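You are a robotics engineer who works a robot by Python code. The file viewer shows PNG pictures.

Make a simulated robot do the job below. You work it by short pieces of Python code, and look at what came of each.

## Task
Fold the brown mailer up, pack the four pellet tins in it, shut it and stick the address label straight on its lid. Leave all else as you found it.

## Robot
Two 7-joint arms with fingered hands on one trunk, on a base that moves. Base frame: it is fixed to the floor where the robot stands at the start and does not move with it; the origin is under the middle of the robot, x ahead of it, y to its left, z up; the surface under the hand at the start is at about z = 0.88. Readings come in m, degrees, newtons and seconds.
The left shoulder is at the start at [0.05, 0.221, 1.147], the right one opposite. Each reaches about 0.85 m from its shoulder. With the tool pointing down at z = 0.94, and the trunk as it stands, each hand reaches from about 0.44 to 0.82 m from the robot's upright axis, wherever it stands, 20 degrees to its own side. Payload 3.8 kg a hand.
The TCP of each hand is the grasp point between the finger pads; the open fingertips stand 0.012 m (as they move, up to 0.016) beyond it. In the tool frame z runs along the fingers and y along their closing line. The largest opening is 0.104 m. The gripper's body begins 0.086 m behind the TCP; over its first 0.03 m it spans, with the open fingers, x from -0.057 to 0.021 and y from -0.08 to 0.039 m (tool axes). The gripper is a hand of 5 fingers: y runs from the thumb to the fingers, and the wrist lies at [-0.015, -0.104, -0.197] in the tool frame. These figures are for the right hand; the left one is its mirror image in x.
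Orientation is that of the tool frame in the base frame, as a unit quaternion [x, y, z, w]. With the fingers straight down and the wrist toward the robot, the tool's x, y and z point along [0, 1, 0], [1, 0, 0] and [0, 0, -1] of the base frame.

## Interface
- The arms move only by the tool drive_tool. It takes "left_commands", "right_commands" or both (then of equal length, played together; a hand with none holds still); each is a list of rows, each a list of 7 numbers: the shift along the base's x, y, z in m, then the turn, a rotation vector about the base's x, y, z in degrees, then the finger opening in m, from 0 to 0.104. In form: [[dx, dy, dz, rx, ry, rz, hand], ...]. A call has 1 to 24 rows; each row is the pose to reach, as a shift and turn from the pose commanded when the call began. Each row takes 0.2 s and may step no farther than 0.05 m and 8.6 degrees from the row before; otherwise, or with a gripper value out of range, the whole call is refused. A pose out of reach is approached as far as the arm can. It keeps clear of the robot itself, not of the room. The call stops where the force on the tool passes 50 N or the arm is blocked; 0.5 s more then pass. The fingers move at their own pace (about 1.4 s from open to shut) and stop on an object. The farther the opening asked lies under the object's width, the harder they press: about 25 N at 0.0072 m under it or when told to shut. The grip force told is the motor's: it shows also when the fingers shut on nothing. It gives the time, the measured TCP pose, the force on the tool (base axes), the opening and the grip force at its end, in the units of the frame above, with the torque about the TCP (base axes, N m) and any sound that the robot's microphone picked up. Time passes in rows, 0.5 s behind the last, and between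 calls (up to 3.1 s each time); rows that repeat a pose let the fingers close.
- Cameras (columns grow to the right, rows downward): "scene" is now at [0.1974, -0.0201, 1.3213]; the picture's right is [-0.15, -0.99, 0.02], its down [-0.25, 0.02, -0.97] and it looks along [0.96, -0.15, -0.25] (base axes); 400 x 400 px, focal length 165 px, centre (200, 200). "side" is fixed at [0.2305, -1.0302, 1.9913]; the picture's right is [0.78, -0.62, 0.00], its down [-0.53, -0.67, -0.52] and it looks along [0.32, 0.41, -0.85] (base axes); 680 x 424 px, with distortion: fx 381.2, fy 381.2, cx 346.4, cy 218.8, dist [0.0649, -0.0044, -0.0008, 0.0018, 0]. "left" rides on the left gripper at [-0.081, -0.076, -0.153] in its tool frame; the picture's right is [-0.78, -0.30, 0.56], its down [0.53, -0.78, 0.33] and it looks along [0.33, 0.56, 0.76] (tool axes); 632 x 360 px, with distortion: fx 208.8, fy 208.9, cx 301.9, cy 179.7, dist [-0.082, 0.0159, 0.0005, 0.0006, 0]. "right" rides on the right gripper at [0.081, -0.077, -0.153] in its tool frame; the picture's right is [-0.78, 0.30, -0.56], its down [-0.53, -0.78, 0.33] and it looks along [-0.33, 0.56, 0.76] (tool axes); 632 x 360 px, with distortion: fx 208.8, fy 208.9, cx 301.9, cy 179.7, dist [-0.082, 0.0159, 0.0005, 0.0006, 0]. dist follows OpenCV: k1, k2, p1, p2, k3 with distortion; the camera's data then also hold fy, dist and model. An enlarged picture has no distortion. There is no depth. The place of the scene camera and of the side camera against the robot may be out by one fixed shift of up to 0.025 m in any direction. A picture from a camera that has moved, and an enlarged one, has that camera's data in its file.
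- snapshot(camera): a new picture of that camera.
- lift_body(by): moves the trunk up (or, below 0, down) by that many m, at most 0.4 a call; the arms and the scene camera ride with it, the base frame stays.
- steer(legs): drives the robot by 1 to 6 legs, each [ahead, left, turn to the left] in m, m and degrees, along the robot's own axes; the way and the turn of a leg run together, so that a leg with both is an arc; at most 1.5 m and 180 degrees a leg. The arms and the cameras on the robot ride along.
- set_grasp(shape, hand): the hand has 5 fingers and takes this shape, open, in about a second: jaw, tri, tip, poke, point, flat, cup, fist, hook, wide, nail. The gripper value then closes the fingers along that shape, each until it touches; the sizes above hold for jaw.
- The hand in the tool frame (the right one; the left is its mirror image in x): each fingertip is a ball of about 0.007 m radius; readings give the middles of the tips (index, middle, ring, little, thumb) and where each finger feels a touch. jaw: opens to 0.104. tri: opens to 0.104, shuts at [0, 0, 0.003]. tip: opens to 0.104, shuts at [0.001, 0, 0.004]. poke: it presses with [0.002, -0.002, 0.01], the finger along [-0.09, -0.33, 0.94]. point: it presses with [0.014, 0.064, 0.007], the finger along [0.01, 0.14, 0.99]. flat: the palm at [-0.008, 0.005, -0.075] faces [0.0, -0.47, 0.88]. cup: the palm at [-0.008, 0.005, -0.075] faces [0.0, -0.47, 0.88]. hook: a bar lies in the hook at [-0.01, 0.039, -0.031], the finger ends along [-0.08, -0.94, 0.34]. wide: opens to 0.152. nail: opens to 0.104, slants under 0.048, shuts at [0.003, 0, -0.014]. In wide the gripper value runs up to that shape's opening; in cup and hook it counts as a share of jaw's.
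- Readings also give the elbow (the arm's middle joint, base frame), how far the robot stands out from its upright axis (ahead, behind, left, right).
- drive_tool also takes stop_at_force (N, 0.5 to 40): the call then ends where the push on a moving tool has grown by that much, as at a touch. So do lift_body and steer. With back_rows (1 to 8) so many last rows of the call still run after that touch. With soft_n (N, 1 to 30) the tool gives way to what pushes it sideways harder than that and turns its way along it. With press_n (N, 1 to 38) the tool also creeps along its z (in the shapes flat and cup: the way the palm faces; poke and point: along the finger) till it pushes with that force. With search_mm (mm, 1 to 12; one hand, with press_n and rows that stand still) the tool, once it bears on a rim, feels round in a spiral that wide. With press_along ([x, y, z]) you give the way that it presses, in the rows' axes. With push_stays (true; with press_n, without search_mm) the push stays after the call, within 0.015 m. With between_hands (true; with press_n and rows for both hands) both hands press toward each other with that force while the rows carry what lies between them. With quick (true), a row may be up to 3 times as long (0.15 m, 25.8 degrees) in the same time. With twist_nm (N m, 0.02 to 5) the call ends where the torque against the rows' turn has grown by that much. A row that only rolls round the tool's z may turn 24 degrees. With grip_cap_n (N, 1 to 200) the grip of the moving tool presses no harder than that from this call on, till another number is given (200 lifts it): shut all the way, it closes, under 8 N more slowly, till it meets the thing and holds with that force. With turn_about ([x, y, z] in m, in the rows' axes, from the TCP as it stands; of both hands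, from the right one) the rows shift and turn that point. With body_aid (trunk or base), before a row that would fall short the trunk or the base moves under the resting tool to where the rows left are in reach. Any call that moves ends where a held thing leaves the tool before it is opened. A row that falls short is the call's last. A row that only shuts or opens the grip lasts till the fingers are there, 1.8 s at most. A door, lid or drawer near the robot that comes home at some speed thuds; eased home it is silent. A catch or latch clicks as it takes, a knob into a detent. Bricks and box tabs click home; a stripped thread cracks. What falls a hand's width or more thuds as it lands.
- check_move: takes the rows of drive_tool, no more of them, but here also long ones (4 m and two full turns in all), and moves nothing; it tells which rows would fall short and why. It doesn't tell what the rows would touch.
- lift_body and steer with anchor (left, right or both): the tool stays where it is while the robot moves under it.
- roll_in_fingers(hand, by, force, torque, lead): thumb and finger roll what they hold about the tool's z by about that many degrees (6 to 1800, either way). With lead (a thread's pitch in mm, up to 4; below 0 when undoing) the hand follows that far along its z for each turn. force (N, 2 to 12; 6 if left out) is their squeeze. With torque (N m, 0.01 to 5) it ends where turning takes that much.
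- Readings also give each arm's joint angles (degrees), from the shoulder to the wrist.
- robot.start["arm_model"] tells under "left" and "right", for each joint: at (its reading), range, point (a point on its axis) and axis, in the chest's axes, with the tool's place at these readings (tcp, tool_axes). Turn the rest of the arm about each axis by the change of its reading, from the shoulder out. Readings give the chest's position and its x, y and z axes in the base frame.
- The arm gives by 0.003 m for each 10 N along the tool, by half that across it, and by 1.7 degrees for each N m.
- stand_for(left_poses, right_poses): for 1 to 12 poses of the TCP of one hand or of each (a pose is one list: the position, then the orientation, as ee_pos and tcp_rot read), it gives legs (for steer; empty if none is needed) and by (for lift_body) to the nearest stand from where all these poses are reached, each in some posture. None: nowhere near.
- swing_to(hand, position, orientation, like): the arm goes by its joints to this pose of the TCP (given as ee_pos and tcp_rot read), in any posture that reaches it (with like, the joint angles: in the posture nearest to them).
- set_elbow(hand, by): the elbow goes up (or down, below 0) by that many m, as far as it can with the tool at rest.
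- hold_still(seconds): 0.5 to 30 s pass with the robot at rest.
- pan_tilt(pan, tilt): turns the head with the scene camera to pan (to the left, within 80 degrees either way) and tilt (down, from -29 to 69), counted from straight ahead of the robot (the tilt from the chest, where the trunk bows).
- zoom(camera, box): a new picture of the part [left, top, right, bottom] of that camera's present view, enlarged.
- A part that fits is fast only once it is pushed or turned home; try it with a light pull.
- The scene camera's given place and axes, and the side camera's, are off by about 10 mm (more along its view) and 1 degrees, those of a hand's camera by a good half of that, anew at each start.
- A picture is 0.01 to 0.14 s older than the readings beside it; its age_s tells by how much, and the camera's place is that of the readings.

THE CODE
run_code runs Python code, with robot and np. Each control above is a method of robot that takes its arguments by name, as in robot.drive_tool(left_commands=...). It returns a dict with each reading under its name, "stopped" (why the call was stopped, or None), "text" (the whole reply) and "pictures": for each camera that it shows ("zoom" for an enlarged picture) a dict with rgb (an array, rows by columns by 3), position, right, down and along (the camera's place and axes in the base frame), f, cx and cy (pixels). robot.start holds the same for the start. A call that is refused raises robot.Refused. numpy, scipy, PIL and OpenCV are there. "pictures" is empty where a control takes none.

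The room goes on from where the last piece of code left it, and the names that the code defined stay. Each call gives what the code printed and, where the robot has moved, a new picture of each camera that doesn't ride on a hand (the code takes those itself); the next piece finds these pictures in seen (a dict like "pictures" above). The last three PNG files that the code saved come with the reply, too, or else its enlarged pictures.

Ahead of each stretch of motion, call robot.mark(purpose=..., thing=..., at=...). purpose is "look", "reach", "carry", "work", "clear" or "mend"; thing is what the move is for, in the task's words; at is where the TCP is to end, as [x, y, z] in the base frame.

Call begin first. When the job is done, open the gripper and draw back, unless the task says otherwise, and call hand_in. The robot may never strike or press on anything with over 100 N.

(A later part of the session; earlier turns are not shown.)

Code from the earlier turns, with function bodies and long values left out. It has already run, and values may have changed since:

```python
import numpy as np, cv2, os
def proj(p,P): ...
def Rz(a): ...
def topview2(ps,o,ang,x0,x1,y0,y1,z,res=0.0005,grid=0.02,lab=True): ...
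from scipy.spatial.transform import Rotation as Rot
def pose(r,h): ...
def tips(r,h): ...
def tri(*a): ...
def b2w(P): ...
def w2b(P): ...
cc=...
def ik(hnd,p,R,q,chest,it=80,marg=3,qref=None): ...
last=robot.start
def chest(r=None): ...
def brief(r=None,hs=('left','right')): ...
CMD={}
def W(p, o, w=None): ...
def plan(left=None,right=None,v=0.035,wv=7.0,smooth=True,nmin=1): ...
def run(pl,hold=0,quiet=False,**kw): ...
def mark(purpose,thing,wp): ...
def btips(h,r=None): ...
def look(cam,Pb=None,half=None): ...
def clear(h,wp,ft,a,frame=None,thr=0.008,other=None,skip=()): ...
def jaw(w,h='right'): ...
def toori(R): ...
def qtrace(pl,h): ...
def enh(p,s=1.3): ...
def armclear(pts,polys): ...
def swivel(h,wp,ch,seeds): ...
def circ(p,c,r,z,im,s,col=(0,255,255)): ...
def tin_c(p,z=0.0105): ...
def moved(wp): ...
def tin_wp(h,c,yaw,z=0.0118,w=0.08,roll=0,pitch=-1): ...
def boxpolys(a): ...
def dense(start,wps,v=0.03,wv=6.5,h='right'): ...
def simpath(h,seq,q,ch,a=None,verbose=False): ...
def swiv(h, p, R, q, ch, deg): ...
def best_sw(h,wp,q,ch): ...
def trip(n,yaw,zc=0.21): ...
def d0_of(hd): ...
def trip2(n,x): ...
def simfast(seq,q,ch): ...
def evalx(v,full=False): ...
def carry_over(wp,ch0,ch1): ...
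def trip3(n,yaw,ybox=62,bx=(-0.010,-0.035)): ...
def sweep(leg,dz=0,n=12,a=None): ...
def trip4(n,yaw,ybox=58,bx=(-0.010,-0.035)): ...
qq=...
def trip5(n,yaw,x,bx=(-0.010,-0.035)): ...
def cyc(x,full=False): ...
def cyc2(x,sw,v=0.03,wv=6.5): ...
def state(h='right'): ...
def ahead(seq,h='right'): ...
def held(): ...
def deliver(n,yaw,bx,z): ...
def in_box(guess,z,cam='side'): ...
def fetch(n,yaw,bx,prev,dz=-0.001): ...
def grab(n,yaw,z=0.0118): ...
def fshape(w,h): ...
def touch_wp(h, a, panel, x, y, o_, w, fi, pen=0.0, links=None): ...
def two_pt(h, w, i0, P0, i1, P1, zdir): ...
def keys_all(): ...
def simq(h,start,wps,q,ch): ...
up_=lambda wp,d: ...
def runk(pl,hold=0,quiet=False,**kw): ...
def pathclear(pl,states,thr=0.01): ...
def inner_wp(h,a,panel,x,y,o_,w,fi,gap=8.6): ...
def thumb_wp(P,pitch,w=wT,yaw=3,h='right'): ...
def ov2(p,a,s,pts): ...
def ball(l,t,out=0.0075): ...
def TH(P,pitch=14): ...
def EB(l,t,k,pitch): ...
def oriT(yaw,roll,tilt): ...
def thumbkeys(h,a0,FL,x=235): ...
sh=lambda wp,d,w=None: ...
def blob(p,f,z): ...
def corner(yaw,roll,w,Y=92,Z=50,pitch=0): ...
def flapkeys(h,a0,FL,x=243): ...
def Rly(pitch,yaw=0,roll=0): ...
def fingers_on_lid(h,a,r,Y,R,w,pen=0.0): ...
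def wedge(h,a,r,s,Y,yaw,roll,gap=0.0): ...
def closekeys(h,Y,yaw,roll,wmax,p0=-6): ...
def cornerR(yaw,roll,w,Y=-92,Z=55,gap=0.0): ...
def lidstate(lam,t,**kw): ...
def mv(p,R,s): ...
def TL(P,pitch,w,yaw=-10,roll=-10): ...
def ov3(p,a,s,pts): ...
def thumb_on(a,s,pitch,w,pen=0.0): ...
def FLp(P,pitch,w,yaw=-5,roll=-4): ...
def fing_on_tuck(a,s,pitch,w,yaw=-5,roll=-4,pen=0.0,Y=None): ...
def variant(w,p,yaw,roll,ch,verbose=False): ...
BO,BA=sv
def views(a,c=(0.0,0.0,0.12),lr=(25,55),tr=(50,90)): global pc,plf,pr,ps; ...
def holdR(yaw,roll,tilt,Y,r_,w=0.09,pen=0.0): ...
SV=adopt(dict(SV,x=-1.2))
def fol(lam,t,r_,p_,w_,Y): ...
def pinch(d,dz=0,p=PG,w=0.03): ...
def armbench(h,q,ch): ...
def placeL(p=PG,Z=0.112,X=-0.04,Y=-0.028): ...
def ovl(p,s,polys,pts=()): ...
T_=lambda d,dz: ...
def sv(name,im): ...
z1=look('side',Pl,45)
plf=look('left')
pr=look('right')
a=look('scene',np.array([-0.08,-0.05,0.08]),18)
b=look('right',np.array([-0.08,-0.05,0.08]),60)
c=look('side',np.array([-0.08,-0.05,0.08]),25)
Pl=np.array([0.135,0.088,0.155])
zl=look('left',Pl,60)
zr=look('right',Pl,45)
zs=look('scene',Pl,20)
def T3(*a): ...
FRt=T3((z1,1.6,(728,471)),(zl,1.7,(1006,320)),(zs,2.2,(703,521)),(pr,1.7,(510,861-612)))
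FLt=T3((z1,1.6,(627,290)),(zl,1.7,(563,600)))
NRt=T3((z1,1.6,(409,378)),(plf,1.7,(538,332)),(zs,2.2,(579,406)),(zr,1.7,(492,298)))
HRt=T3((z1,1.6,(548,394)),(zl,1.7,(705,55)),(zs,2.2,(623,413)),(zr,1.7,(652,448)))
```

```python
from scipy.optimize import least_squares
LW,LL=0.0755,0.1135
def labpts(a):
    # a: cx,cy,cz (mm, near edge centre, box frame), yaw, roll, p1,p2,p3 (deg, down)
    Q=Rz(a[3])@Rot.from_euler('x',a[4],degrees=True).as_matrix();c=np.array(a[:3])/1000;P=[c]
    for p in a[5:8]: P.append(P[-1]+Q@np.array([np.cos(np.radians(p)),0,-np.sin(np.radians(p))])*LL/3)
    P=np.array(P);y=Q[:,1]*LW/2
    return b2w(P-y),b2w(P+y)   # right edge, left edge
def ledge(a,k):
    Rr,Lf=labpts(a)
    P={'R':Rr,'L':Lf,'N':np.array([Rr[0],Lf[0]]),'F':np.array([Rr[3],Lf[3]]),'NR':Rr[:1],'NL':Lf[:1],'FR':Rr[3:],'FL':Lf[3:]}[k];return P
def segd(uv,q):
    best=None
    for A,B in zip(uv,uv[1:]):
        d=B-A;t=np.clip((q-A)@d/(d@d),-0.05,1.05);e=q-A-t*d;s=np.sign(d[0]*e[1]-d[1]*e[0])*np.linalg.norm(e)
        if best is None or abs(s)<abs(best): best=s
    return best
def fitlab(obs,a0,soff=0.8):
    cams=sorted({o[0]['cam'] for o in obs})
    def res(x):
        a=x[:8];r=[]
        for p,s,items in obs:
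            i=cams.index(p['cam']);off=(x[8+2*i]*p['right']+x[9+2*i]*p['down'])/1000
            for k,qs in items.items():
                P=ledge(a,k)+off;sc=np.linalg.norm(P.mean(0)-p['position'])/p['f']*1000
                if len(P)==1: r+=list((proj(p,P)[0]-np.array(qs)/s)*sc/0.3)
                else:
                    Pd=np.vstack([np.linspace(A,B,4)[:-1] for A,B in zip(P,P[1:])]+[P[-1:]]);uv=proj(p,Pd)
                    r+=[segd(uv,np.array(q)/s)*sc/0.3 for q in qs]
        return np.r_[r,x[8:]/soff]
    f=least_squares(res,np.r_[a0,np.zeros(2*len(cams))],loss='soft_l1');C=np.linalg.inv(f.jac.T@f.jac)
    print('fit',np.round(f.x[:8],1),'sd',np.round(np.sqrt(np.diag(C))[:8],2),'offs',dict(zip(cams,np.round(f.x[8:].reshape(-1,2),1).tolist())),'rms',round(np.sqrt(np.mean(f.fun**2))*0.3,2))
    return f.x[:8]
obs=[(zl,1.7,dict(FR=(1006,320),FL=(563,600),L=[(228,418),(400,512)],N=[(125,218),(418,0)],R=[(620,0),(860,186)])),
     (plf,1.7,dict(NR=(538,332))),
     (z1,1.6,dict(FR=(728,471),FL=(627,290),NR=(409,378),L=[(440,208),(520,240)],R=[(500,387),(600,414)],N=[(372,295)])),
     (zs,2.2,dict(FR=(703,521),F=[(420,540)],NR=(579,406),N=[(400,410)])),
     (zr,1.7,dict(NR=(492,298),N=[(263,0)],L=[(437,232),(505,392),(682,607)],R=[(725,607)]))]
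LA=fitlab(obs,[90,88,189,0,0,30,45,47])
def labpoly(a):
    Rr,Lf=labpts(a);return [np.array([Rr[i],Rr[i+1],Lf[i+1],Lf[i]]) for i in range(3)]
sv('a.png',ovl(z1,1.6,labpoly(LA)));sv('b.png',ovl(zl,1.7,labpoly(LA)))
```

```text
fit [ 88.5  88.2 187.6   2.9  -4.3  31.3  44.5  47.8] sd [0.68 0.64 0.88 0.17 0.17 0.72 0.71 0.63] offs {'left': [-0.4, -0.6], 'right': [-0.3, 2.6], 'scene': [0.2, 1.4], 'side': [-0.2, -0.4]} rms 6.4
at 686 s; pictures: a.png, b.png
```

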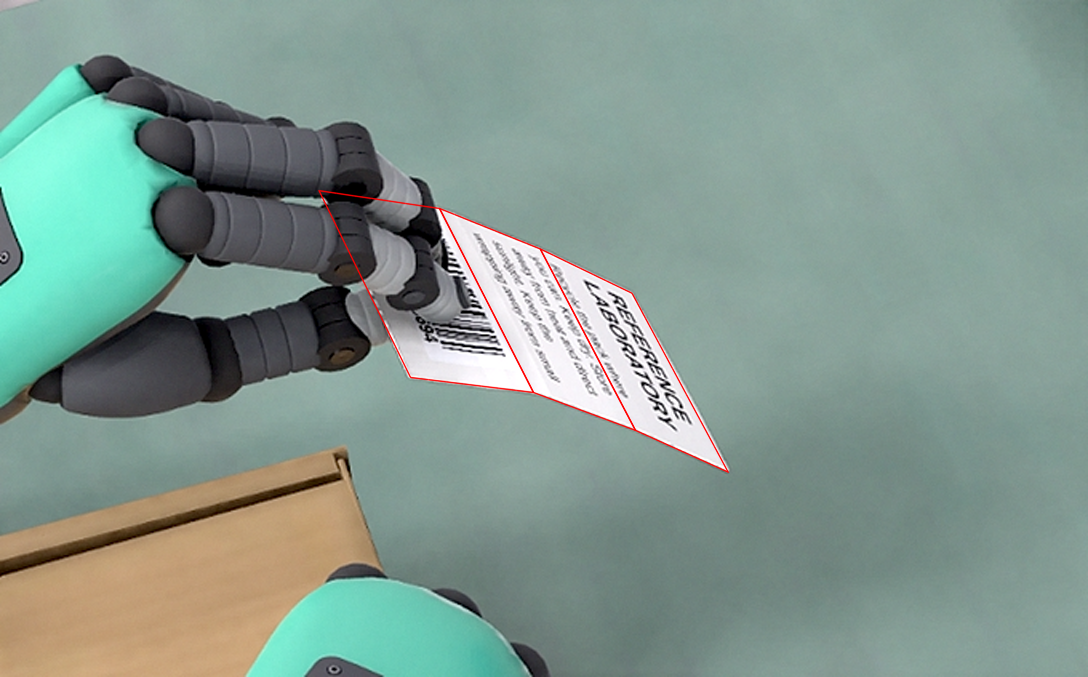

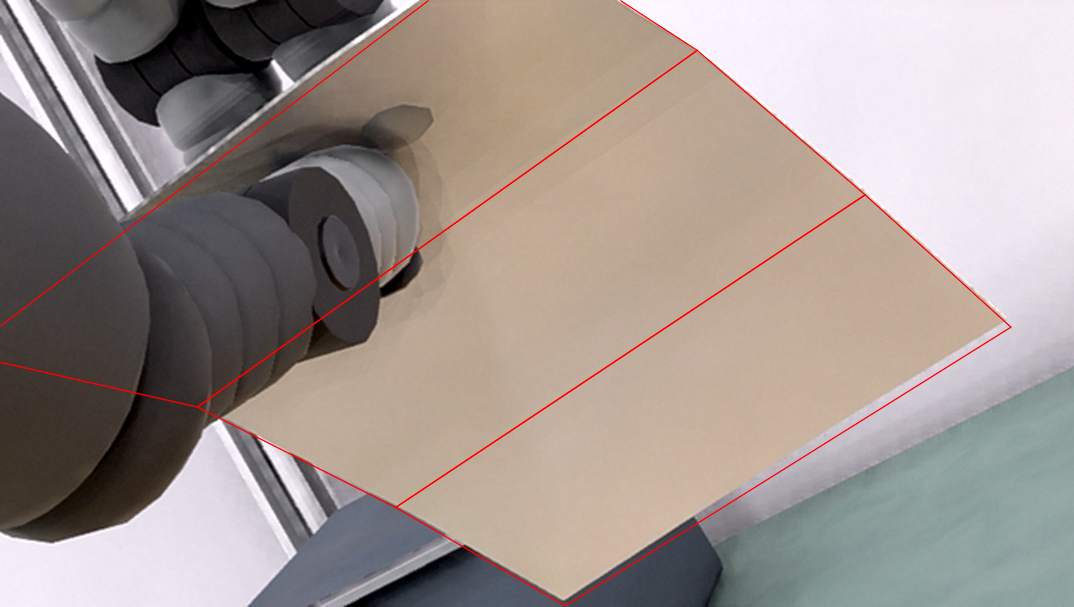

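```python
obs[4]=(zr,1.7,dict(NR=(492,298),N=[(263,0)],FL=(505,392),L=[(437,232)],F=[(682,607)],R=[(725,607)]))
LA=fitlab(obs,LA)
zb=look('side',np.array([0,0,0.08]),62); zc=look('scene',np.array([0,0,0.08]),42); zd=look('right',np.array([0,0,0.08]),150)
tv=[topview2(p,BO,BA,-0.1,0.1,-0.135,0.135,BO[2]+0.079,res=0.0004) for p in (zb,zc,zd,plf)]
sv('a.png',np.vstack([np.hstack(tv[:2]),np.hstack(tv[2:])]))
```

```text
fit [ 88.5  88.3 187.2   3.1  -4.3  31.1  44.5  48. ] sd [0.68 0.69 0.99 0.17 0.17 0.7  0.65 0.53] offs {'left': [-0.5, -1.0], 'right': [-0.3, 2.1], 'scene': [0.2, 1.1], 'side': [-0.3, -0.5]} rms 0.43
code6:11: RuntimeWarning: overflow encountered in cast
  uv=proj(p,P).astype(np.float32)-0.5
at 686 s; pictures: a.png
```

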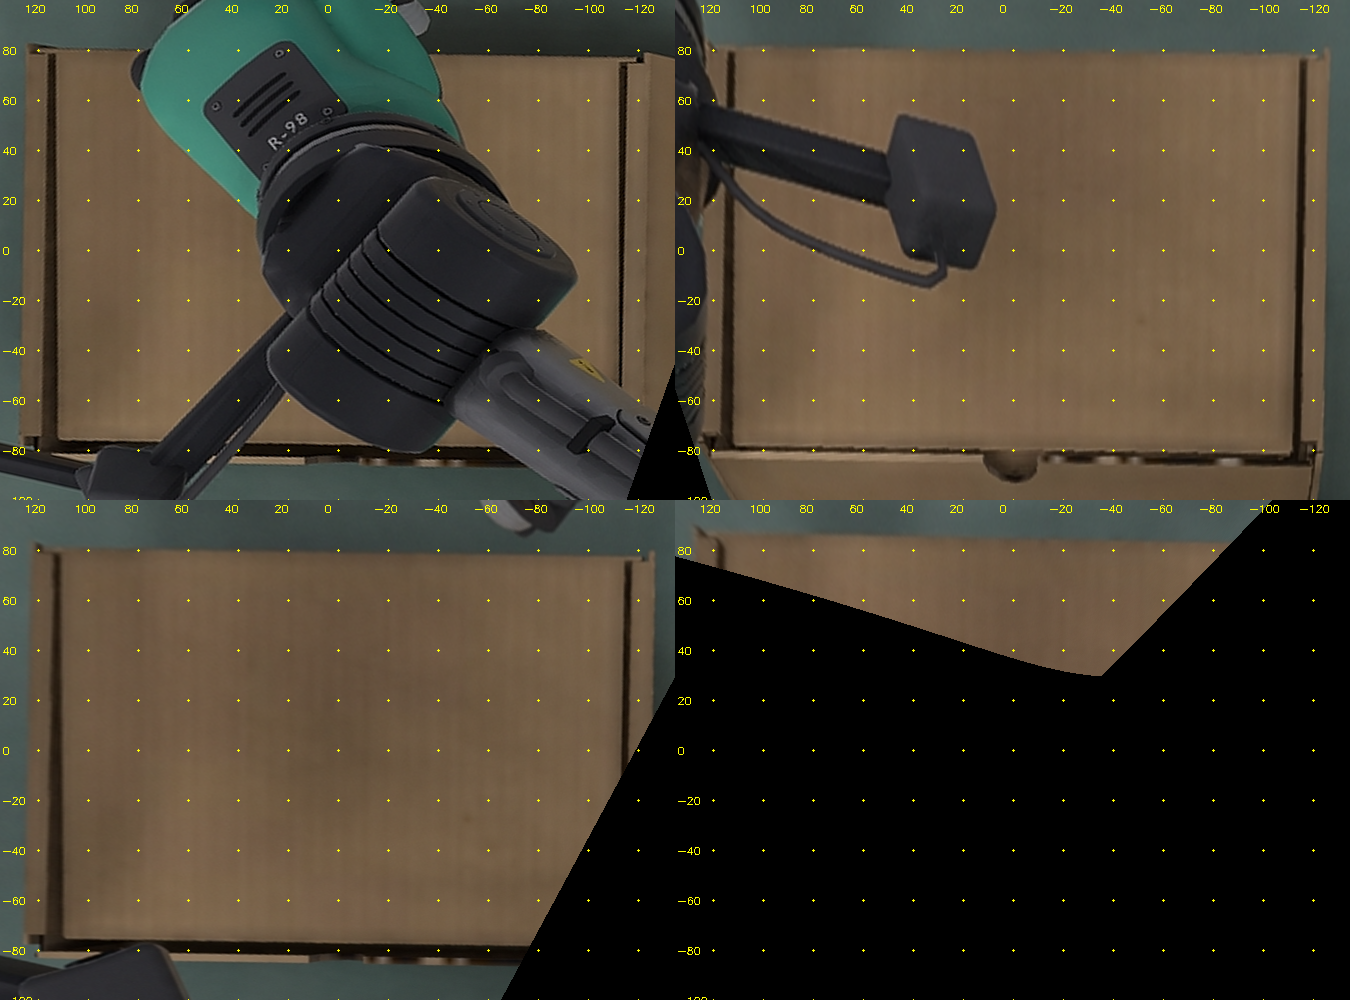

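```python
pL,RL=pose(last,'left');RLb=Rz(-BA)@RL;pLb=w2b(pL)
Qlab=Rz(LA[3])@Rot.from_euler('x',LA[4],degrees=True).as_matrix()
# label near-strip frame in tool coordinates
Rn=Qlab@Rot.from_euler('y',LA[5],degrees=True).as_matrix()
Rn_t=RLb.T@Rn; cn_t=RLb.T@(np.array(LA[:3])/1000-pLb)
LY=-0.6
def holdL(c,p1,w=0.0,yaw=None):
    # c: near edge centre (box), p1: near strip slope
    Rw=Rz(LY if yaw is None else yaw)@Rot.from_euler('y',p1,degrees=True).as_matrix()@Rn_t.T
    return W(np.array(c)-Rw@cn_t,Rw,w)
ZL=0.079;XF=0.058;l3=LL/3
def lay(p1,p2,p3,Y=0.0,dz=0.0,XF=XF,w=0.0):
    d=sum(l3*np.array([np.cos(np.radians(p)),0,-np.sin(np.radians(p))]) for p in(p1,p2,p3))
    return holdL(np.array([XF,Y,ZL+dz])-Rz(LY)@d,p1,w)
def triF(h='left'):
    r=last;p,R=pose(r,h);return (tips(r,h)-p)@R
print(np.round(triF()*1000,1)); print(np.round(np.array(jaw(0.0,'left'))*1000,1))
ch=chest();q0=np.array(last['left_joint angles'])
for Y in(0,-0.012,-0.025):
  for p1,p2,p3 in((25,20,8),(31,20,6),(38,20,3),(45,22,0),(52,24,0)):
    wp=lay(p1,p2,p3,Y);seq=dense(CMD['left'],[lay(31,44.5,48,Y,0.012),wp],h='left');q=q0.copy();es=[]
    for p,R,w in seq: q,e,pts=ik('left',p,R,q,ch,marg=1);es.append(e)
    print(Y,p1,np.round(w2b(wp[0])*1000),toori(Rz(-BA)@wp[1]),'err %.4f'%max(es),np.round(q),clear('left',wp,triF(),SV,thr=0.02))
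```

```text
[[ -8.5   7.1   3.3]
 [  8.9   5.    3.3]
 [ 24.9  -3.8 -64.7]
 [ 37.5  -4.6 -71.2]
 [ -0.4  -4.9   1.9]]
[[ -6.   7.   4.]
 [ 11.   7.   4.]
 [ 27.   8.   0.]
 [ 42.  10. -12.]
 [ -0.  -8.   3.]]
0 25 [-37.   1. 106.] [-3.4 69.   4.6] err 0.0000 [  60.   41. -104.  109.  -60.  -80.  112.] {'thumb2-f': 2, 'thumb1-f': 4, 'thumb3-f': 20, 'thumb2-l': 4, 'thumb1-l': 13, 'thumb3-l': 4, 'thumb2-t': 4, 'thumb1-t': 13, 'thumb3-t': 12}
0 31 [-36.   1. 107.] [-3.8 63.   4.3] err 0.0000 [  61.   43. -102.  113.  -53.  -77.  109.] {'thumb2-f': 8, 'thumb1-f': 10, 'thumb2-l': 7, 'thumb1-l': 18, 'thumb3-l': 7, 'thumb2-t': 8, 'thumb1-t': 18, 'thumb3-t': 13}
0 38 [-35.   1. 108.] [-4.3 55.9  3.9] err 0.0000 [  63.   44. -100.  117.  -43.  -74.  104.] {'thumb2-f': 14, 'thumb1-f': 17, 'thumb2-l': 10, 'thumb3-l': 10, 'thumb2-t': 13, 'thumb3-t': 16}
0 45 [-33.   1. 109.] [-4.8 48.9  3.4] err 0.0000 [ 66.  46. -98. 119. -31. -71. 100.] {'thumb2-l': 14, 'thumb3-l': 14, 'thumb2-t': 19, 'thumb3-t': 20}
0 52 [-30.   1. 113.] [-5.2 42.   2.9] err 0.0000 [ 69.  46. -96. 121. -19. -69.  95.] {}
-0.012 25 [-37. -11. 106.] [-3.4 69.   4.6] err 0.0000 [  60.   39. -104.  108.  -60.  -81.  111.] {'thumb2-f': 2, 'thumb1-f': 4, 'thumb3-f': 20, 'thumb2-l': 4, 'thumb1-l': 13, 'thumb3-l': 4, 'thumb2-t': 4, 'thumb1-t': 13, 'thumb3-t': 12}
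-0.012 31 [-36. -11. 107.] [-3.8 63.   4.3] err 0.0000 [  61.   41. -102.  112.  -52.  -78.  108.] {'thumb2-f': 8, 'thumb1-f': 10, 'thumb2-l': 7, 'thumb1-l': 18, 'thumb3-l': 7, 'thumb2-t': 8, 'thumb1-t': 18, 'thumb3-t': 13}
-0.012 38 [-35. -11. 108.] [-4.3 55.9  3.9] err 0.0000 [  63.   42. -100.  116.  -42.  -75.  104.] {'thumb2-f': 14, 'thumb1-f': 17, 'thumb2-l': 10, 'thumb3-l': 10, 'thumb2-t': 13, 'thumb3-t': 16}
-0.012 45 [-33. -11. 109.] [-4.8 48.9  3.4] err 0.0000 [ 65.  43. -98. 118. -31. -72.  99.] {'thumb2-l': 14, 'thumb3-l': 14, 'thumb2-t': 19, 'thumb3-t': 20}
-0.012 52 [-30. -11. 113.] [-5.2 42.   2.9] err 0.0000 [ 68.  44. -95. 120. -19. -71.  94.] {}
-0.025 25 [-37. -24. 106.] [-3.4 69.   4.6] err 0.0000 [  60.   37. -104.  107.  -59.  -82.  110.] {'thumb2-f': 2, 'thumb1-f': 4, 'thumb3-f': 20, 'thumb2-l': 4, 'thumb1-l': 13, 'thumb3-l': 4, 'thumb2-t': 4, 'thumb1-t': 13, 'thumb3-t': 12}
-0.025 31 [-36. -24. 107.] [-3.8 63.   4.3] err 0.0000 [  61.   38. -102.  111.  -51.  -79.  107.] {'thumb2-f': 8, 'thumb1-f': 10, 'thumb2-l': 7, 'thumb1-l': 18, 'thumb3-l': 7, 'thumb2-t': 8, 'thumb1-t': 18, 'thumb3-t': 13}
-0.025 38 [-35. -24. 108.] [-4.3 55.9  3.9] err 0.0000 [  63.   40. -100.  115.  -41.  -76.  103.] {'thumb2-f': 14, 'thumb1-f': 17, 'thumb2-l': 10, 'thumb3-l': 10, 'thumb2-t': 13, 'thumb3-t': 16}
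-0.025 45 [-33. -24. 109.] [-4.8 48.9  3.4] err 0.0002 [ 65.  41. -98. 117. -31. -74.  98.] {'thumb2-l': 14, 'thumb3-l': 14, 'thumb2-t': 19, 'thumb3-t': 20}
-0.025 52 [-30. -24. 113.] [-5.2 42.   2.9] err 0.0000 [ 68.  41. -95. 119. -19. -72.  93.] {}
at 686 s; pictures: none, as the robot has not moved
```

```python
qR0=np.array(last['right_joint angles'])
print(np.round(np.array(jaw(0.005,'right'))*1000,1)); print(np.round(triF('right')*1000,1))
wpL=lay(45,22,0,0)
for o in((45,12,10),(45,5,3),(60,5,3),(75,5,3),(90,5,3),(30,5,3),(60,15,3),(75,15,3),(90,15,3),(75,25,3),(90,25,3)):
    row=[]
    for X,Y in((0.04,0),(0.04,0.02),(0.0,0.0),(-0.04,0),(-0.04,0.02),(0.04,-0.02),(-0.04,-0.02)):
        wp=W((X,Y,0.091),o,0.005);q=qR0.copy();es=[]
        for p,R,w in dense(CMD['right'],[wp]): q,e,pts=ik('right',p,R,q,ch,marg=1);es.append(e)
        row.append('%.0f'%(max(es)*1000))
        if (X,Y)==(0.04,0): qq=q;cc=clear('right',wp,jaw(0.005,'right'),None,thr=0.02,other=('left',wpL,triF()))
    print(o,row,np.round(qq),cc)
```

```text
[[  6.    9.5   4. ]
 [-11.    9.5   4. ]
 [-27.   10.5   0. ]
 [-42.   12.3 -12.3]
 [  0.  -10.5   3. ]]
[[  6.5  11.3   4. ]
 [-11.1  11.3   3.9]
 [-26.5  10.8  -0.5]
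 [-42.3  13.6 -11.9]
 [  0.  -11.4   3.6]]
(45, 12, 10) ['0', '0', '0', '0', '0', '0', '0'] [ 73.  22. -77.  75.  71. -40.  13.] {'thumb2-other': 14, 'thumb1-other': 13}
(45, 5, 3) ['0', '0', '0', '0', '0', '0', '0'] [ 77.  18. -81.  72.  68. -48.  14.] {'thumb2-other': 11, 'thumb1-other': 10, 'thumb3-other': 19, 'camera-other': 17}
(60, 5, 3) ['0', '0', '0', '0', '0', '0', '0'] [ 76.  16. -77.  64.  84. -50. -14.] {}
(75, 5, 3) ['0', '0', '0', '0', '0', '0', '0'] [ 76.  10. -72.  51.  96. -58. -41.] {}
(90, 5, 3) ['0', '0', '0', '0', '0', '0', '0'] [ 79.  -1. -69.  28. 104. -71. -67.] {}
(30, 5, 3) ['0', '0', '0', '0', '0', '0', '0'] [ 78.  18. -83.  77.  52. -53.  40.] {'thumb2-other': 4, 'thumb1-other': 3, 'thumb3-other': 15, 'camera-other': 13}
(60, 15, 3) ['0', '0', '0', '0', '0', '0', '0'] [ 71.  22. -74.  72.  84. -40. -16.] {'thumb1-other': 19}
(75, 15, 3) ['0', '0', '0', '0', '0', '0', '0'] [ 71.  15. -68.  58. 100. -52. -46.] {}
(90, 15, 3) ['0', '0', '0', '0', '0', '0', '0'] [ 75.   4. -64.  34. 109. -68. -71.] {}
(75, 25, 3) ['0', '0', '0', '0', '0', '0', '0'] [ 64.  18. -62.  61. 106. -46. -55.] {}
(90, 25, 3) ['0', '0', '0', '0', '0', '0', '0'] [ 70.   6. -59.  36. 115. -66. -77.] {}
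at 686 s; pictures: none, as the robot has not moved
```

```python
YC=-0.0007
hov=lay(31.1,44.5,48,YC,0.010); mid=sh(lay(31.1,44.5,48,YC,0.028),(0.018,0.012,0))
pl=plan(left=[mid,hov],v=0.022)
qtrace(pl,'left')
for i,wp in enumerate(pl['left']): print(i,np.round(w2b(wp[0])*1000),clear('left',wp,triF(),SV,thr=0.025,other=('right',CMD['right'],jaw(0.008,'right'))))
mark('carry','address label',hov)
r=runk(pl,hold=1)
print(np.round((pose(last,'left')[0]-CMD['left'][0])@Rz(BA)*1000,1),toori(Rz(-BA)@pose(last,'left')[1]),toori(Rz(-BA)@CMD['left'][1]))
def labnow(p2=44.5,p3=48):
    p,R=pose(last,'left');Rb=Rz(-BA)@R;c=w2b(p)+Rb@cn_t;e=Rot.from_matrix(Rb@Rn_t).as_euler('ZXY',degrees=True)
    return np.r_[c*1000,e[0],e[1],e[2],p2,p3]
a=labnow();print(np.round(a,1))
Pl=np.array([0.02,0,0.11])
zl=look('left',Pl,85); zr=look('right',Pl,110); zs=look('scene',Pl,30); z1=look('side',Pl,45)
sv('a.png',np.vstack([ovl(zl,1.7,labpoly(a)),ovl(zr,1.7,labpoly(a))])); sv('b.png',ovl(zs,2.2,labpoly(a))); sv('c.png',ovl(z1,1.6,labpoly(a)))
```

```text
left 7 rows worst 0.0 qmin [ 66  44 -99 102 -46 -74 104] qmax [ 71  46 -94 116 -41 -60 114] end [ 66  44 -99 116 -46 -74 105] maxstep 4.0
0 [ 81.  72. 179.] {}
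1 [ 63.  58. 179.] {}
2 [ 46.  44. 178.] {}
3 [ 29.  31. 176.] {}
4 [ 13.  20. 175.] {}
5 [ -2.   9. 171.] {}
6 [-15.   0. 155.] {}
t 688.4 stopped: None
left box [-12.1  -0.2 153.6] F(box) [0.1 0.  0.6] w 0.0018 gf 10.2 tri q [65.8, 43.8, -98.5, 115.9, -45.4, -74.2, 104.5]
  > left_touch: [[-0.0087, 0.0024, 0.0031], [0.0081, 0.0, 0.0026], -, -, [0.0007, -0.0003, 0.0021]]
  > left joints allow a turn about the tool's z of: [110.0, -150.0]
[ 3.1 -0.4 -1.5] [-3.5 62.6  4. ] [-3.8 62.9  4.3]
[-23.5  -0.2 161.7  -0.3  -0.3  31.3  44.5  48. ]
at 688 s; pictures: scene, side, a.png, b.png, c.png
```

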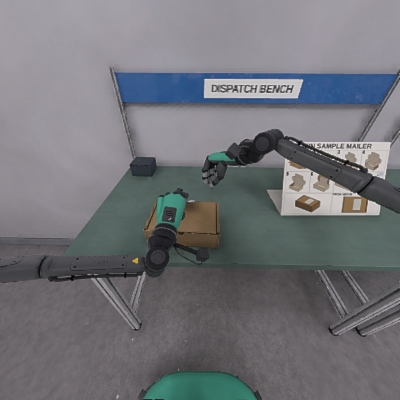

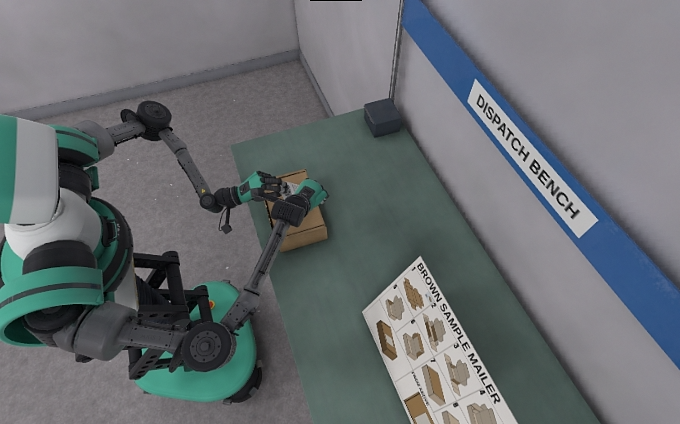

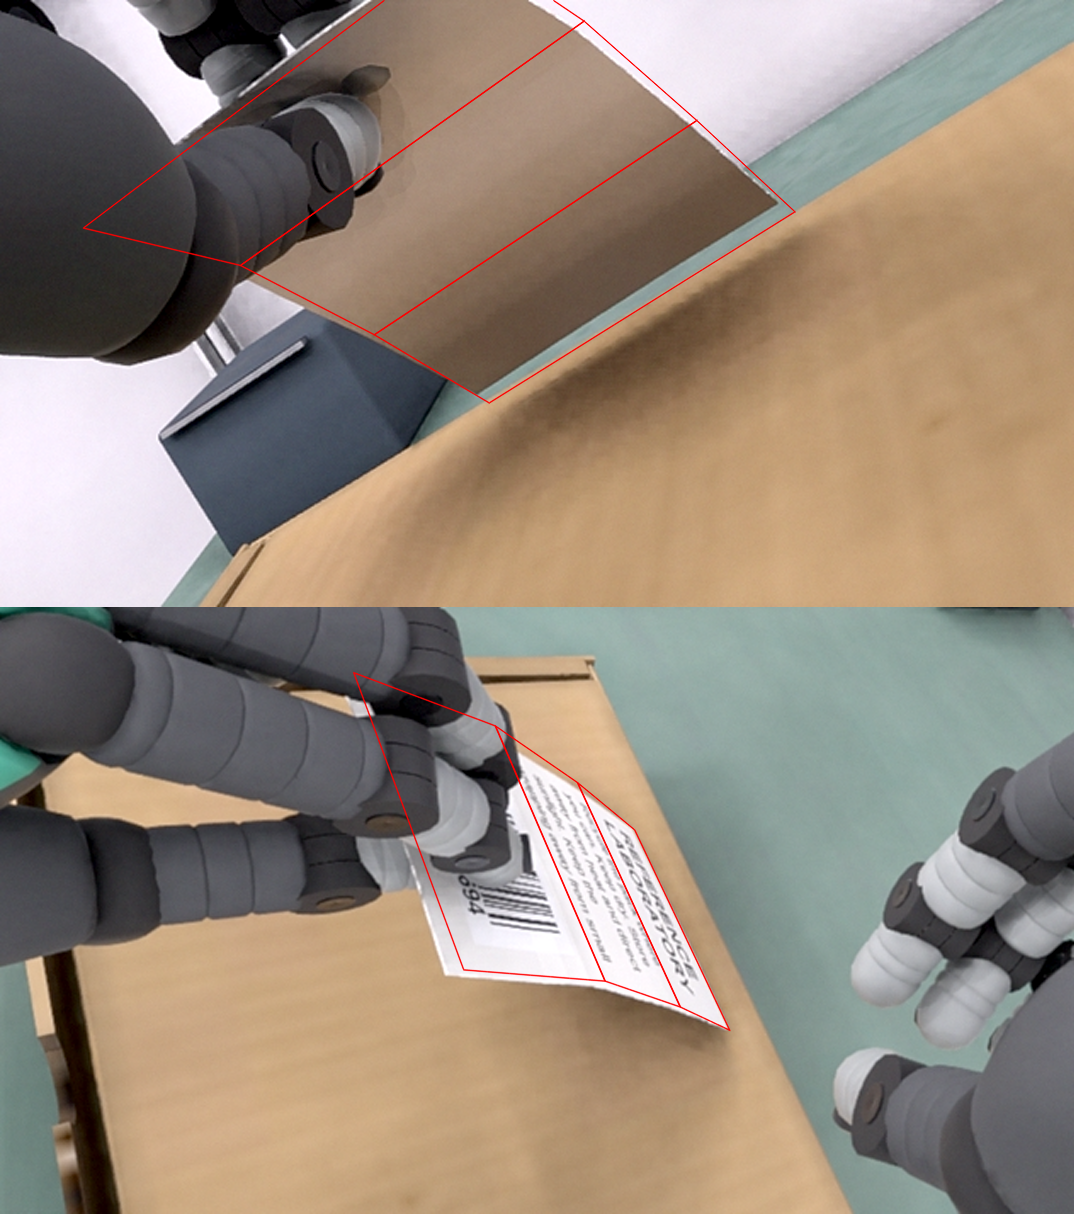

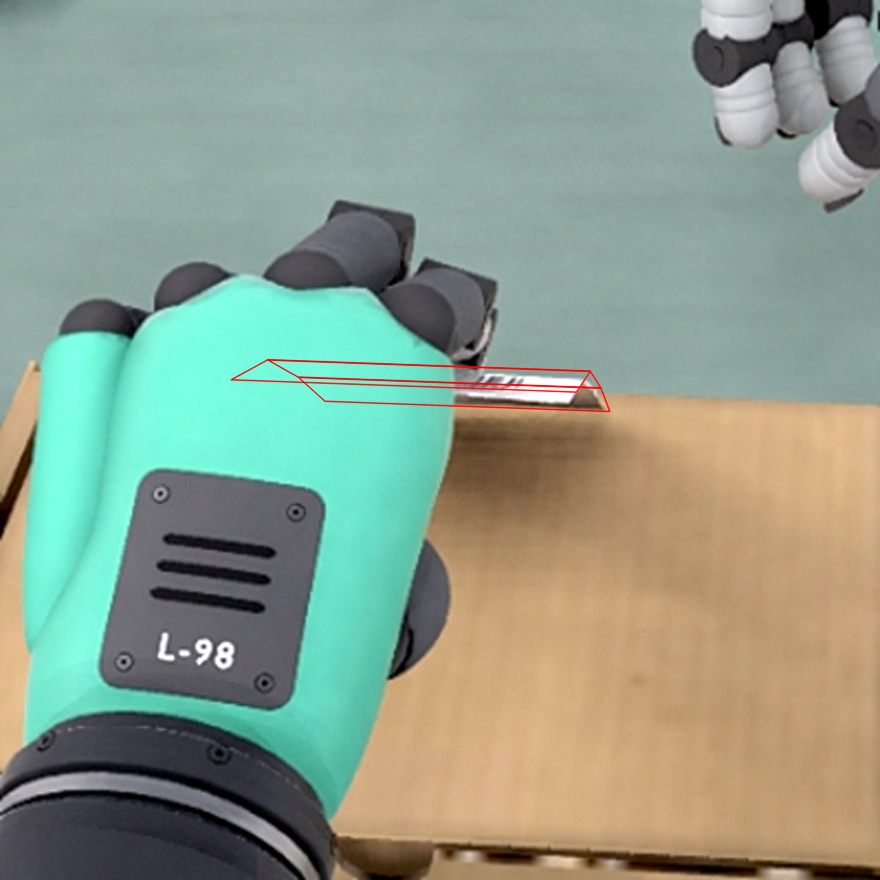

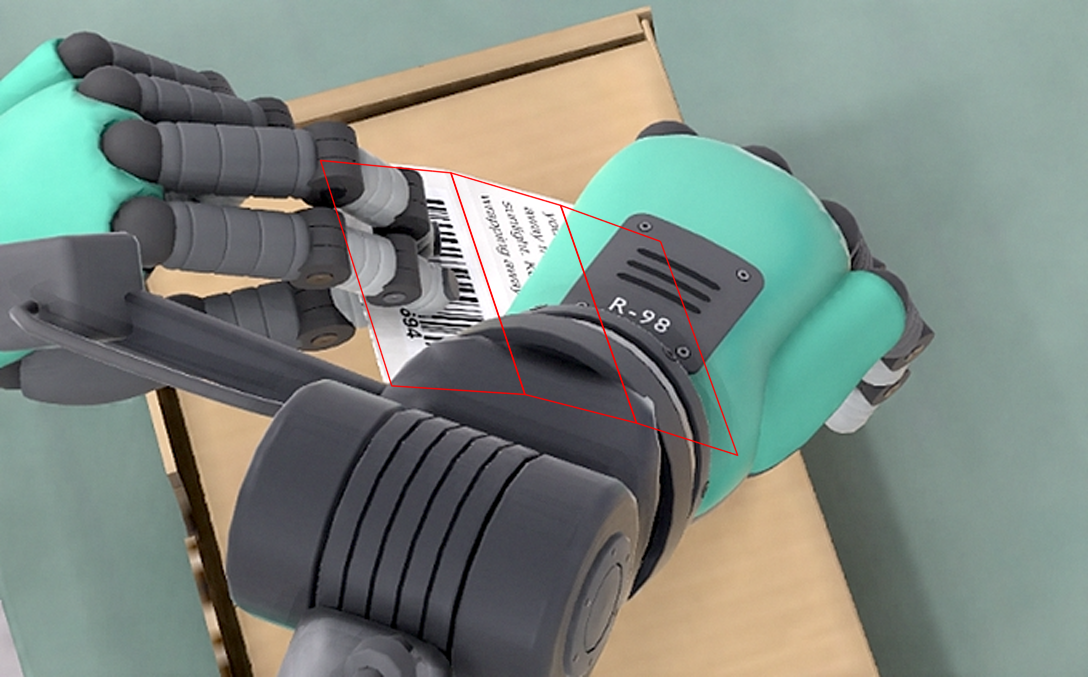

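```python
obs=[(zl,1.7,dict(FR=(779,203),FL=(477,394),L=[(240,281),(360,338)],N=[(178,142),(360,0)],R=[(530,0),(690,124)])),
     (zr,1.7,dict(NR=(444,974-607),FR=(729,1030-607),FL=(632,829-607),L=[(522,752-607)],R=[(520,981-607),(650,1001-607)],N=[(410,862-607),(348,700-607)])),
     (z1,1.6,dict(L=[(400,164),(510,188),(570,208)],N=[(384,380),(362,312)])),
     (zs,2.2,dict(FR=(604,410),NR=(573,404),N=[(460,400)]))]
LA2=fitlab(obs,a)
Rr,Lf=labpts(LA2);print(np.round(w2b(Rr)*1000,1),np.round(w2b(Lf)*1000,1))
zi=robot.zoom(camera='scene',box=[320,170,390,240])['pictures']['zoom']
sv('a.png',enh(zi,2))
```

```text
fit [-26.5   0.8 162.3  -0.3  -0.5  31.6  43.5  45. ] sd [0.57 0.7  0.84 0.23 0.2  0.96 1.14 0.83] offs {'left': [-1.1, -0.3], 'right': [0.2, 1.1], 'scene': [-0.1, 1.1], 'side': [1.2, -0.9]} rms 0.36
[[-26.7 -37.  162.7]
 [  5.5 -37.4 142.8]
 [ 33.  -37.8 116.8]
 [ 59.8 -38.2  90.1]] [[-26.2  38.5 161.9]
 [  6.   38.1 142.1]
 [ 33.4  37.7 116.1]
 [ 60.2  37.3  89.3]]
at 688 s; pictures: a.png
```

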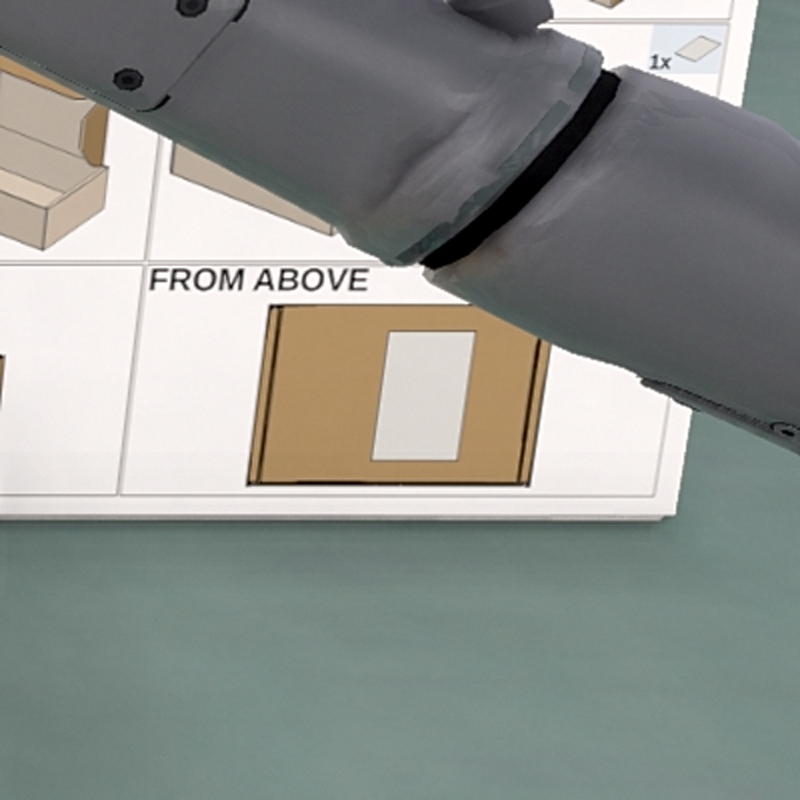

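```python
YC=-0.0207
XF2=0.0575
Lw=[lay(31.3,44.5,48,YC+0.004,0.010,XF2),lay(31.3,44.5,48,YC,0.005,XF2),lay(31.3,44.5,48,YC,0.0,XF2),lay(34,38,36,YC,0,XF2),lay(37,28,19,YC,0,XF2),lay(40,19.5,4.5,YC,0,XF2)]
oR=(60,8,3)
Rw=[W((0.045,-0.07,0.165),(52,10,7),0.006),W((0.040,-0.026,0.120),oR,0.005),W((0.038,-0.022,0.103),oR,0.005)]
pl=plan(left=Lw,right=Rw,v=0.012,nmin=13)
qtrace(pl,'left');qtrace(pl,'right')
for i,(a_,b_) in enumerate(zip(pl['left'],pl['right'])):
    print(i,np.round(w2b(a_[0])*1000),np.round(w2b(b_[0])*1000),clear('left',a_,triF(),SV,thr=0.015,other=('right',b_,jaw(0.006,'right'))),clear('right',b_,jaw(0.006,'right'),SV,thr=0.015))
print(np.round(w2b(Rw[-1][0]+np.array(jaw(0.005,'right'))@Rw[-1][1].T)*1000,1))
```

```text
left 13 rows worst 0.0001 qmin [ 63  40 -99 114 -46 -76 101] qmax [ 66  43 -98 117 -39 -75 104] end [ 63  41 -99 117 -39 -75 101] maxstep 1.0
right 13 rows worst 0.0002 qmin [ 75  22 -75  72  83 -51 -14] qmax [ 79  36 -71  85  86 -48   5] end [ 75  22 -75  72  85 -48 -14] maxstep 3.0
0 [-15.  -6. 155.] [ 40. -82. 186.] {} {}
1 [-16. -11. 155.] [ 42. -78. 178.] {} {}
2 [-16. -16. 155.] [ 44. -74. 171.] {} {}
3 [-16. -20. 151.] [ 45. -69. 164.] {} {}
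4 [-16. -20. 146.] [ 45. -64. 157.] {} {}
5 [-18. -20. 142.] [ 45. -57. 151.] {} {}
6 [-22. -20. 138.] [ 44. -50. 145.] {} {}
7 [-26. -20. 134.] [ 43. -42. 140.] {} {}
8 [-28. -20. 129.] [ 42. -36. 133.] {} {}
9 [-31. -20. 125.] [ 41. -30. 127.] {} {}
10 [-32. -20. 120.] [ 40. -26. 120.] {} {}
11 [-34. -20. 114.] [ 39. -24. 112.] {} {}
12 [-35. -20. 109.] [ 38. -22. 103.] {'thumb2-l': 12, 'thumb3-l': 12} {'middle3-l': 13, 'thumb3-l': 11, 'index3-l': 14}
[[ 37.7 -10.3 100.7]
 [ 52.4 -18.8  99.8]
 [ 66.7 -26.5 103. ]
 [ 80.2 -34.3 114.7]
 [ 32.8 -30.5  98.6]]
at 688 s; pictures: none, as the robot has not moved
```

```python
oR=(60,4,1)
Rw=[W((0.043,-0.07,0.165),(52,9,6),0.006),W((0.038,-0.026,0.120),oR,0.005),W((0.036,-0.021,0.102),oR,0.005)]
pl=plan(left=Lw,right=Rw,v=0.012,nmin=13)
print(clear('left',pl['left'][-1],triF(),SV,thr=0.025,other=('right',pl['right'][-1],jaw(0.006,'right'))))
mark('carry','address label',Lw[-1])
r=runk(pl,hold=0)
for h in('left','right'): print(h,np.round((pose(last,h)[0]-CMD[h][0])@Rz(BA)*1000,1))
a=labnow(19.5,4.5);print(np.round(a,1))
Pl=np.array([0.01,-0.02,0.09])
zl=look('left',Pl,110); zr=look('right',Pl,110); zs=look('scene',Pl,30); z1=look('side',Pl,45)
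sv('a.png',np.vstack([ovl(zl,1.7,labpoly(a)),ovl(zr,1.7,labpoly(a))])); sv('b.png',ovl(zs,2.2,labpoly(a))); sv('c.png',ovl(z1,1.6,labpoly(a)))
```

```text
{'thumb2-f': 17, 'thumb1-f': 20, 'thumb3-f': 23, 'thumb2-l': 12, 'thumb3-l': 12, 'thumb2-t': 16, 'thumb3-t': 17, 'index2-other': 22, 'index3-other': 22}
t 691.5 stopped: None
left box [-31.9 -18.  109.3] F(box) [ 0.3 -1.3 -0.3] w 0.0003 gf 10.2 tri q [63.2, 40.9, -98.6, 116.1, -38.4, -74.8, 101.0]
right box [ 37.  -20.4 101.6] F(box) [-0.3  0.4 -0.4] w 0.0058 gf 0.0 jaw q [76.4, 20.1, -75.6, 70.0, 81.6, -52.3, -12.1]
  > left_touch: [[-0.0099, 0.0023, 0.0021], [0.0073, -0.0001, 0.0027], -, -, [0.0007, -0.0002, 0.0027]]
  > left joints allow a turn about the tool's z of: [110.0, -150.0]
  > right joints allow a turn about the tool's z of: [130.0, -40.0]
left [3.  1.6 0.1]
right [ 1.   0.6 -0.4]
[-41.9 -18.  119.1  -0.5  -0.1  40.1  19.5   4.5]
at 692 s; pictures: scene, side, a.png, b.png, c.png
```

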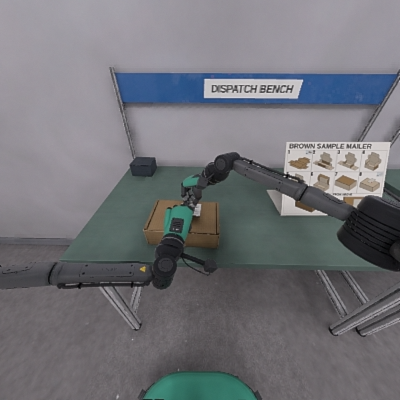

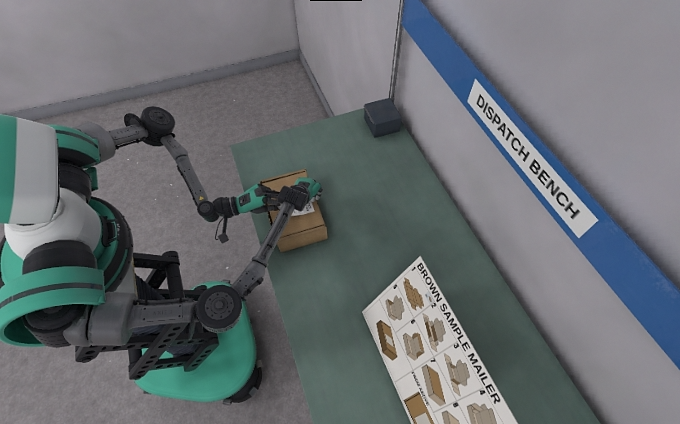

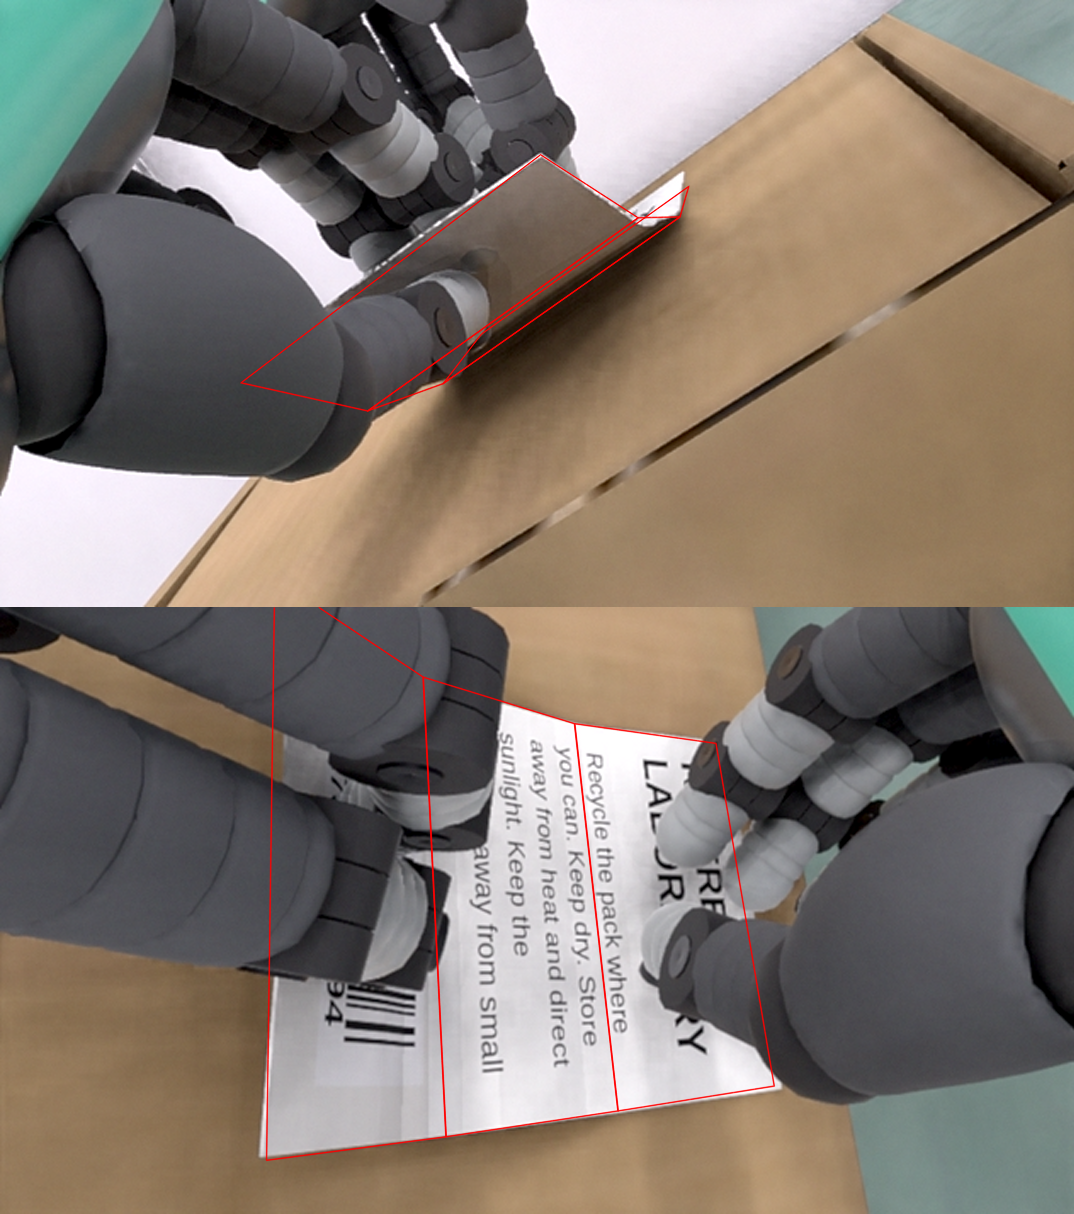

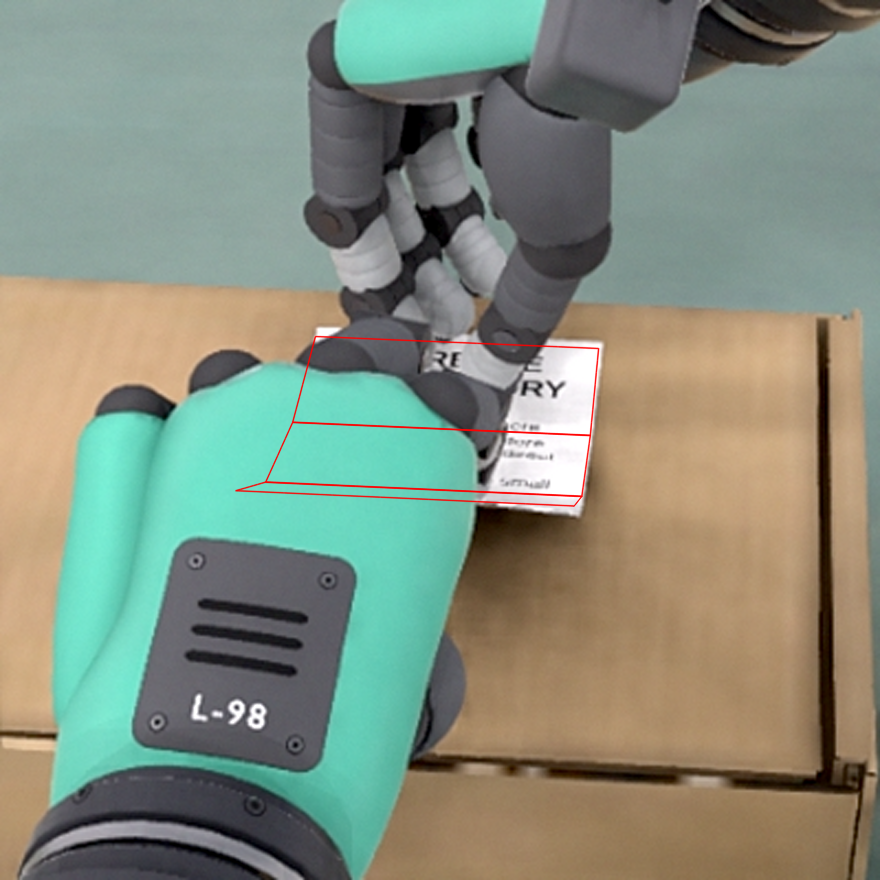

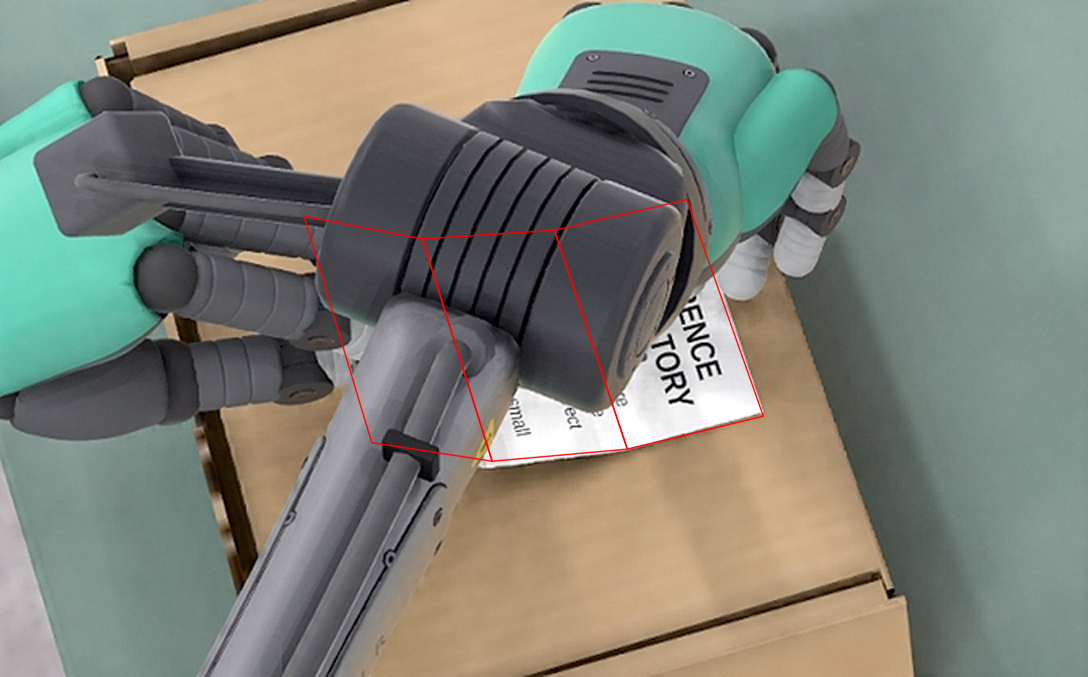

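```python
pin=W((0.038,-0.021,0.0915),oR,0.005)
mark('work','address label',pin)
pl=plan(right=[pin],v=0.005)
r=run(pl,hold=4,press_n=6,press_along=[0,0,-1],push_stays=True)
brief(hs=('left',))
print(np.round(btips('right')*1000,1))
zl=look('left',Pl,110); zr=look('right',Pl,110); zs=look('scene',Pl,30)
sv('a.png',np.vstack([enh(zl,1.7),enh(zr,1.7)])); sv('b.png',enh(zs,2.2))
```

```text
resync right [0.3 1.3 2.6] 0.3
t 693.1 stopped: None
right box [ 38.3 -19.7  94.1] F(box) [-1.6 -0.6  5.5] w 0.0059 gf 0.0 jaw q [75.8, 19.3, -75.6, 68.7, 81.1, -51.9, -12.9]
  > left_mean force: [1.09, -0.61, -0.31]
  > left_touch: [[-0.009, 0.0007, 0.0019], [0.0089, -0.0001, 0.0033], -, -, [0.0011, 0.0002, 0.0014]]
  > right_mean force: [-1.86, -0.84, 8.37]
  > right_still pressing with: 6
  > right_touch: [-, -, -, -, [0.0044, -0.014, 0.0117]]
  > right joints allow a turn about the tool's z of: [130.0, -40.0]
t 693.1 stopped: None
left box [-31.6 -19.1 108.4] F(box) [ 1.2 -0.  -0.8] w 0.0009 gf 9.4 tri q [63.1, 40.9, -98.7, 116.0, -38.5, -74.8, 101.0]
  > left_mean force: [1.09, -0.61, -0.31]
  > left_touch: [[-0.009, 0.0007, 0.0019], [0.0089, -0.0001, 0.0033], -, -, [0.0011, 0.0002, 0.0014]]
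  > right_mean force: [-1.86, -0.84, 8.37]
  > right_still pressing with: 6
  > right_touch: [-, -, -, -, [0.0044, -0.014, 0.0117]]
  > right joints allow a turn about the tool's z of: [130.0, -40.0]
[[ 37.6  -7.9  90.9]
 [ 53.3 -16.7  91.1]
 [ 67.1 -24.3  95.1]
 [ 81.2 -31.1 106.2]
 [ 32.5 -27.2  90. ]]
at 693 s; pictures: scene, side, a.png, b.png
```

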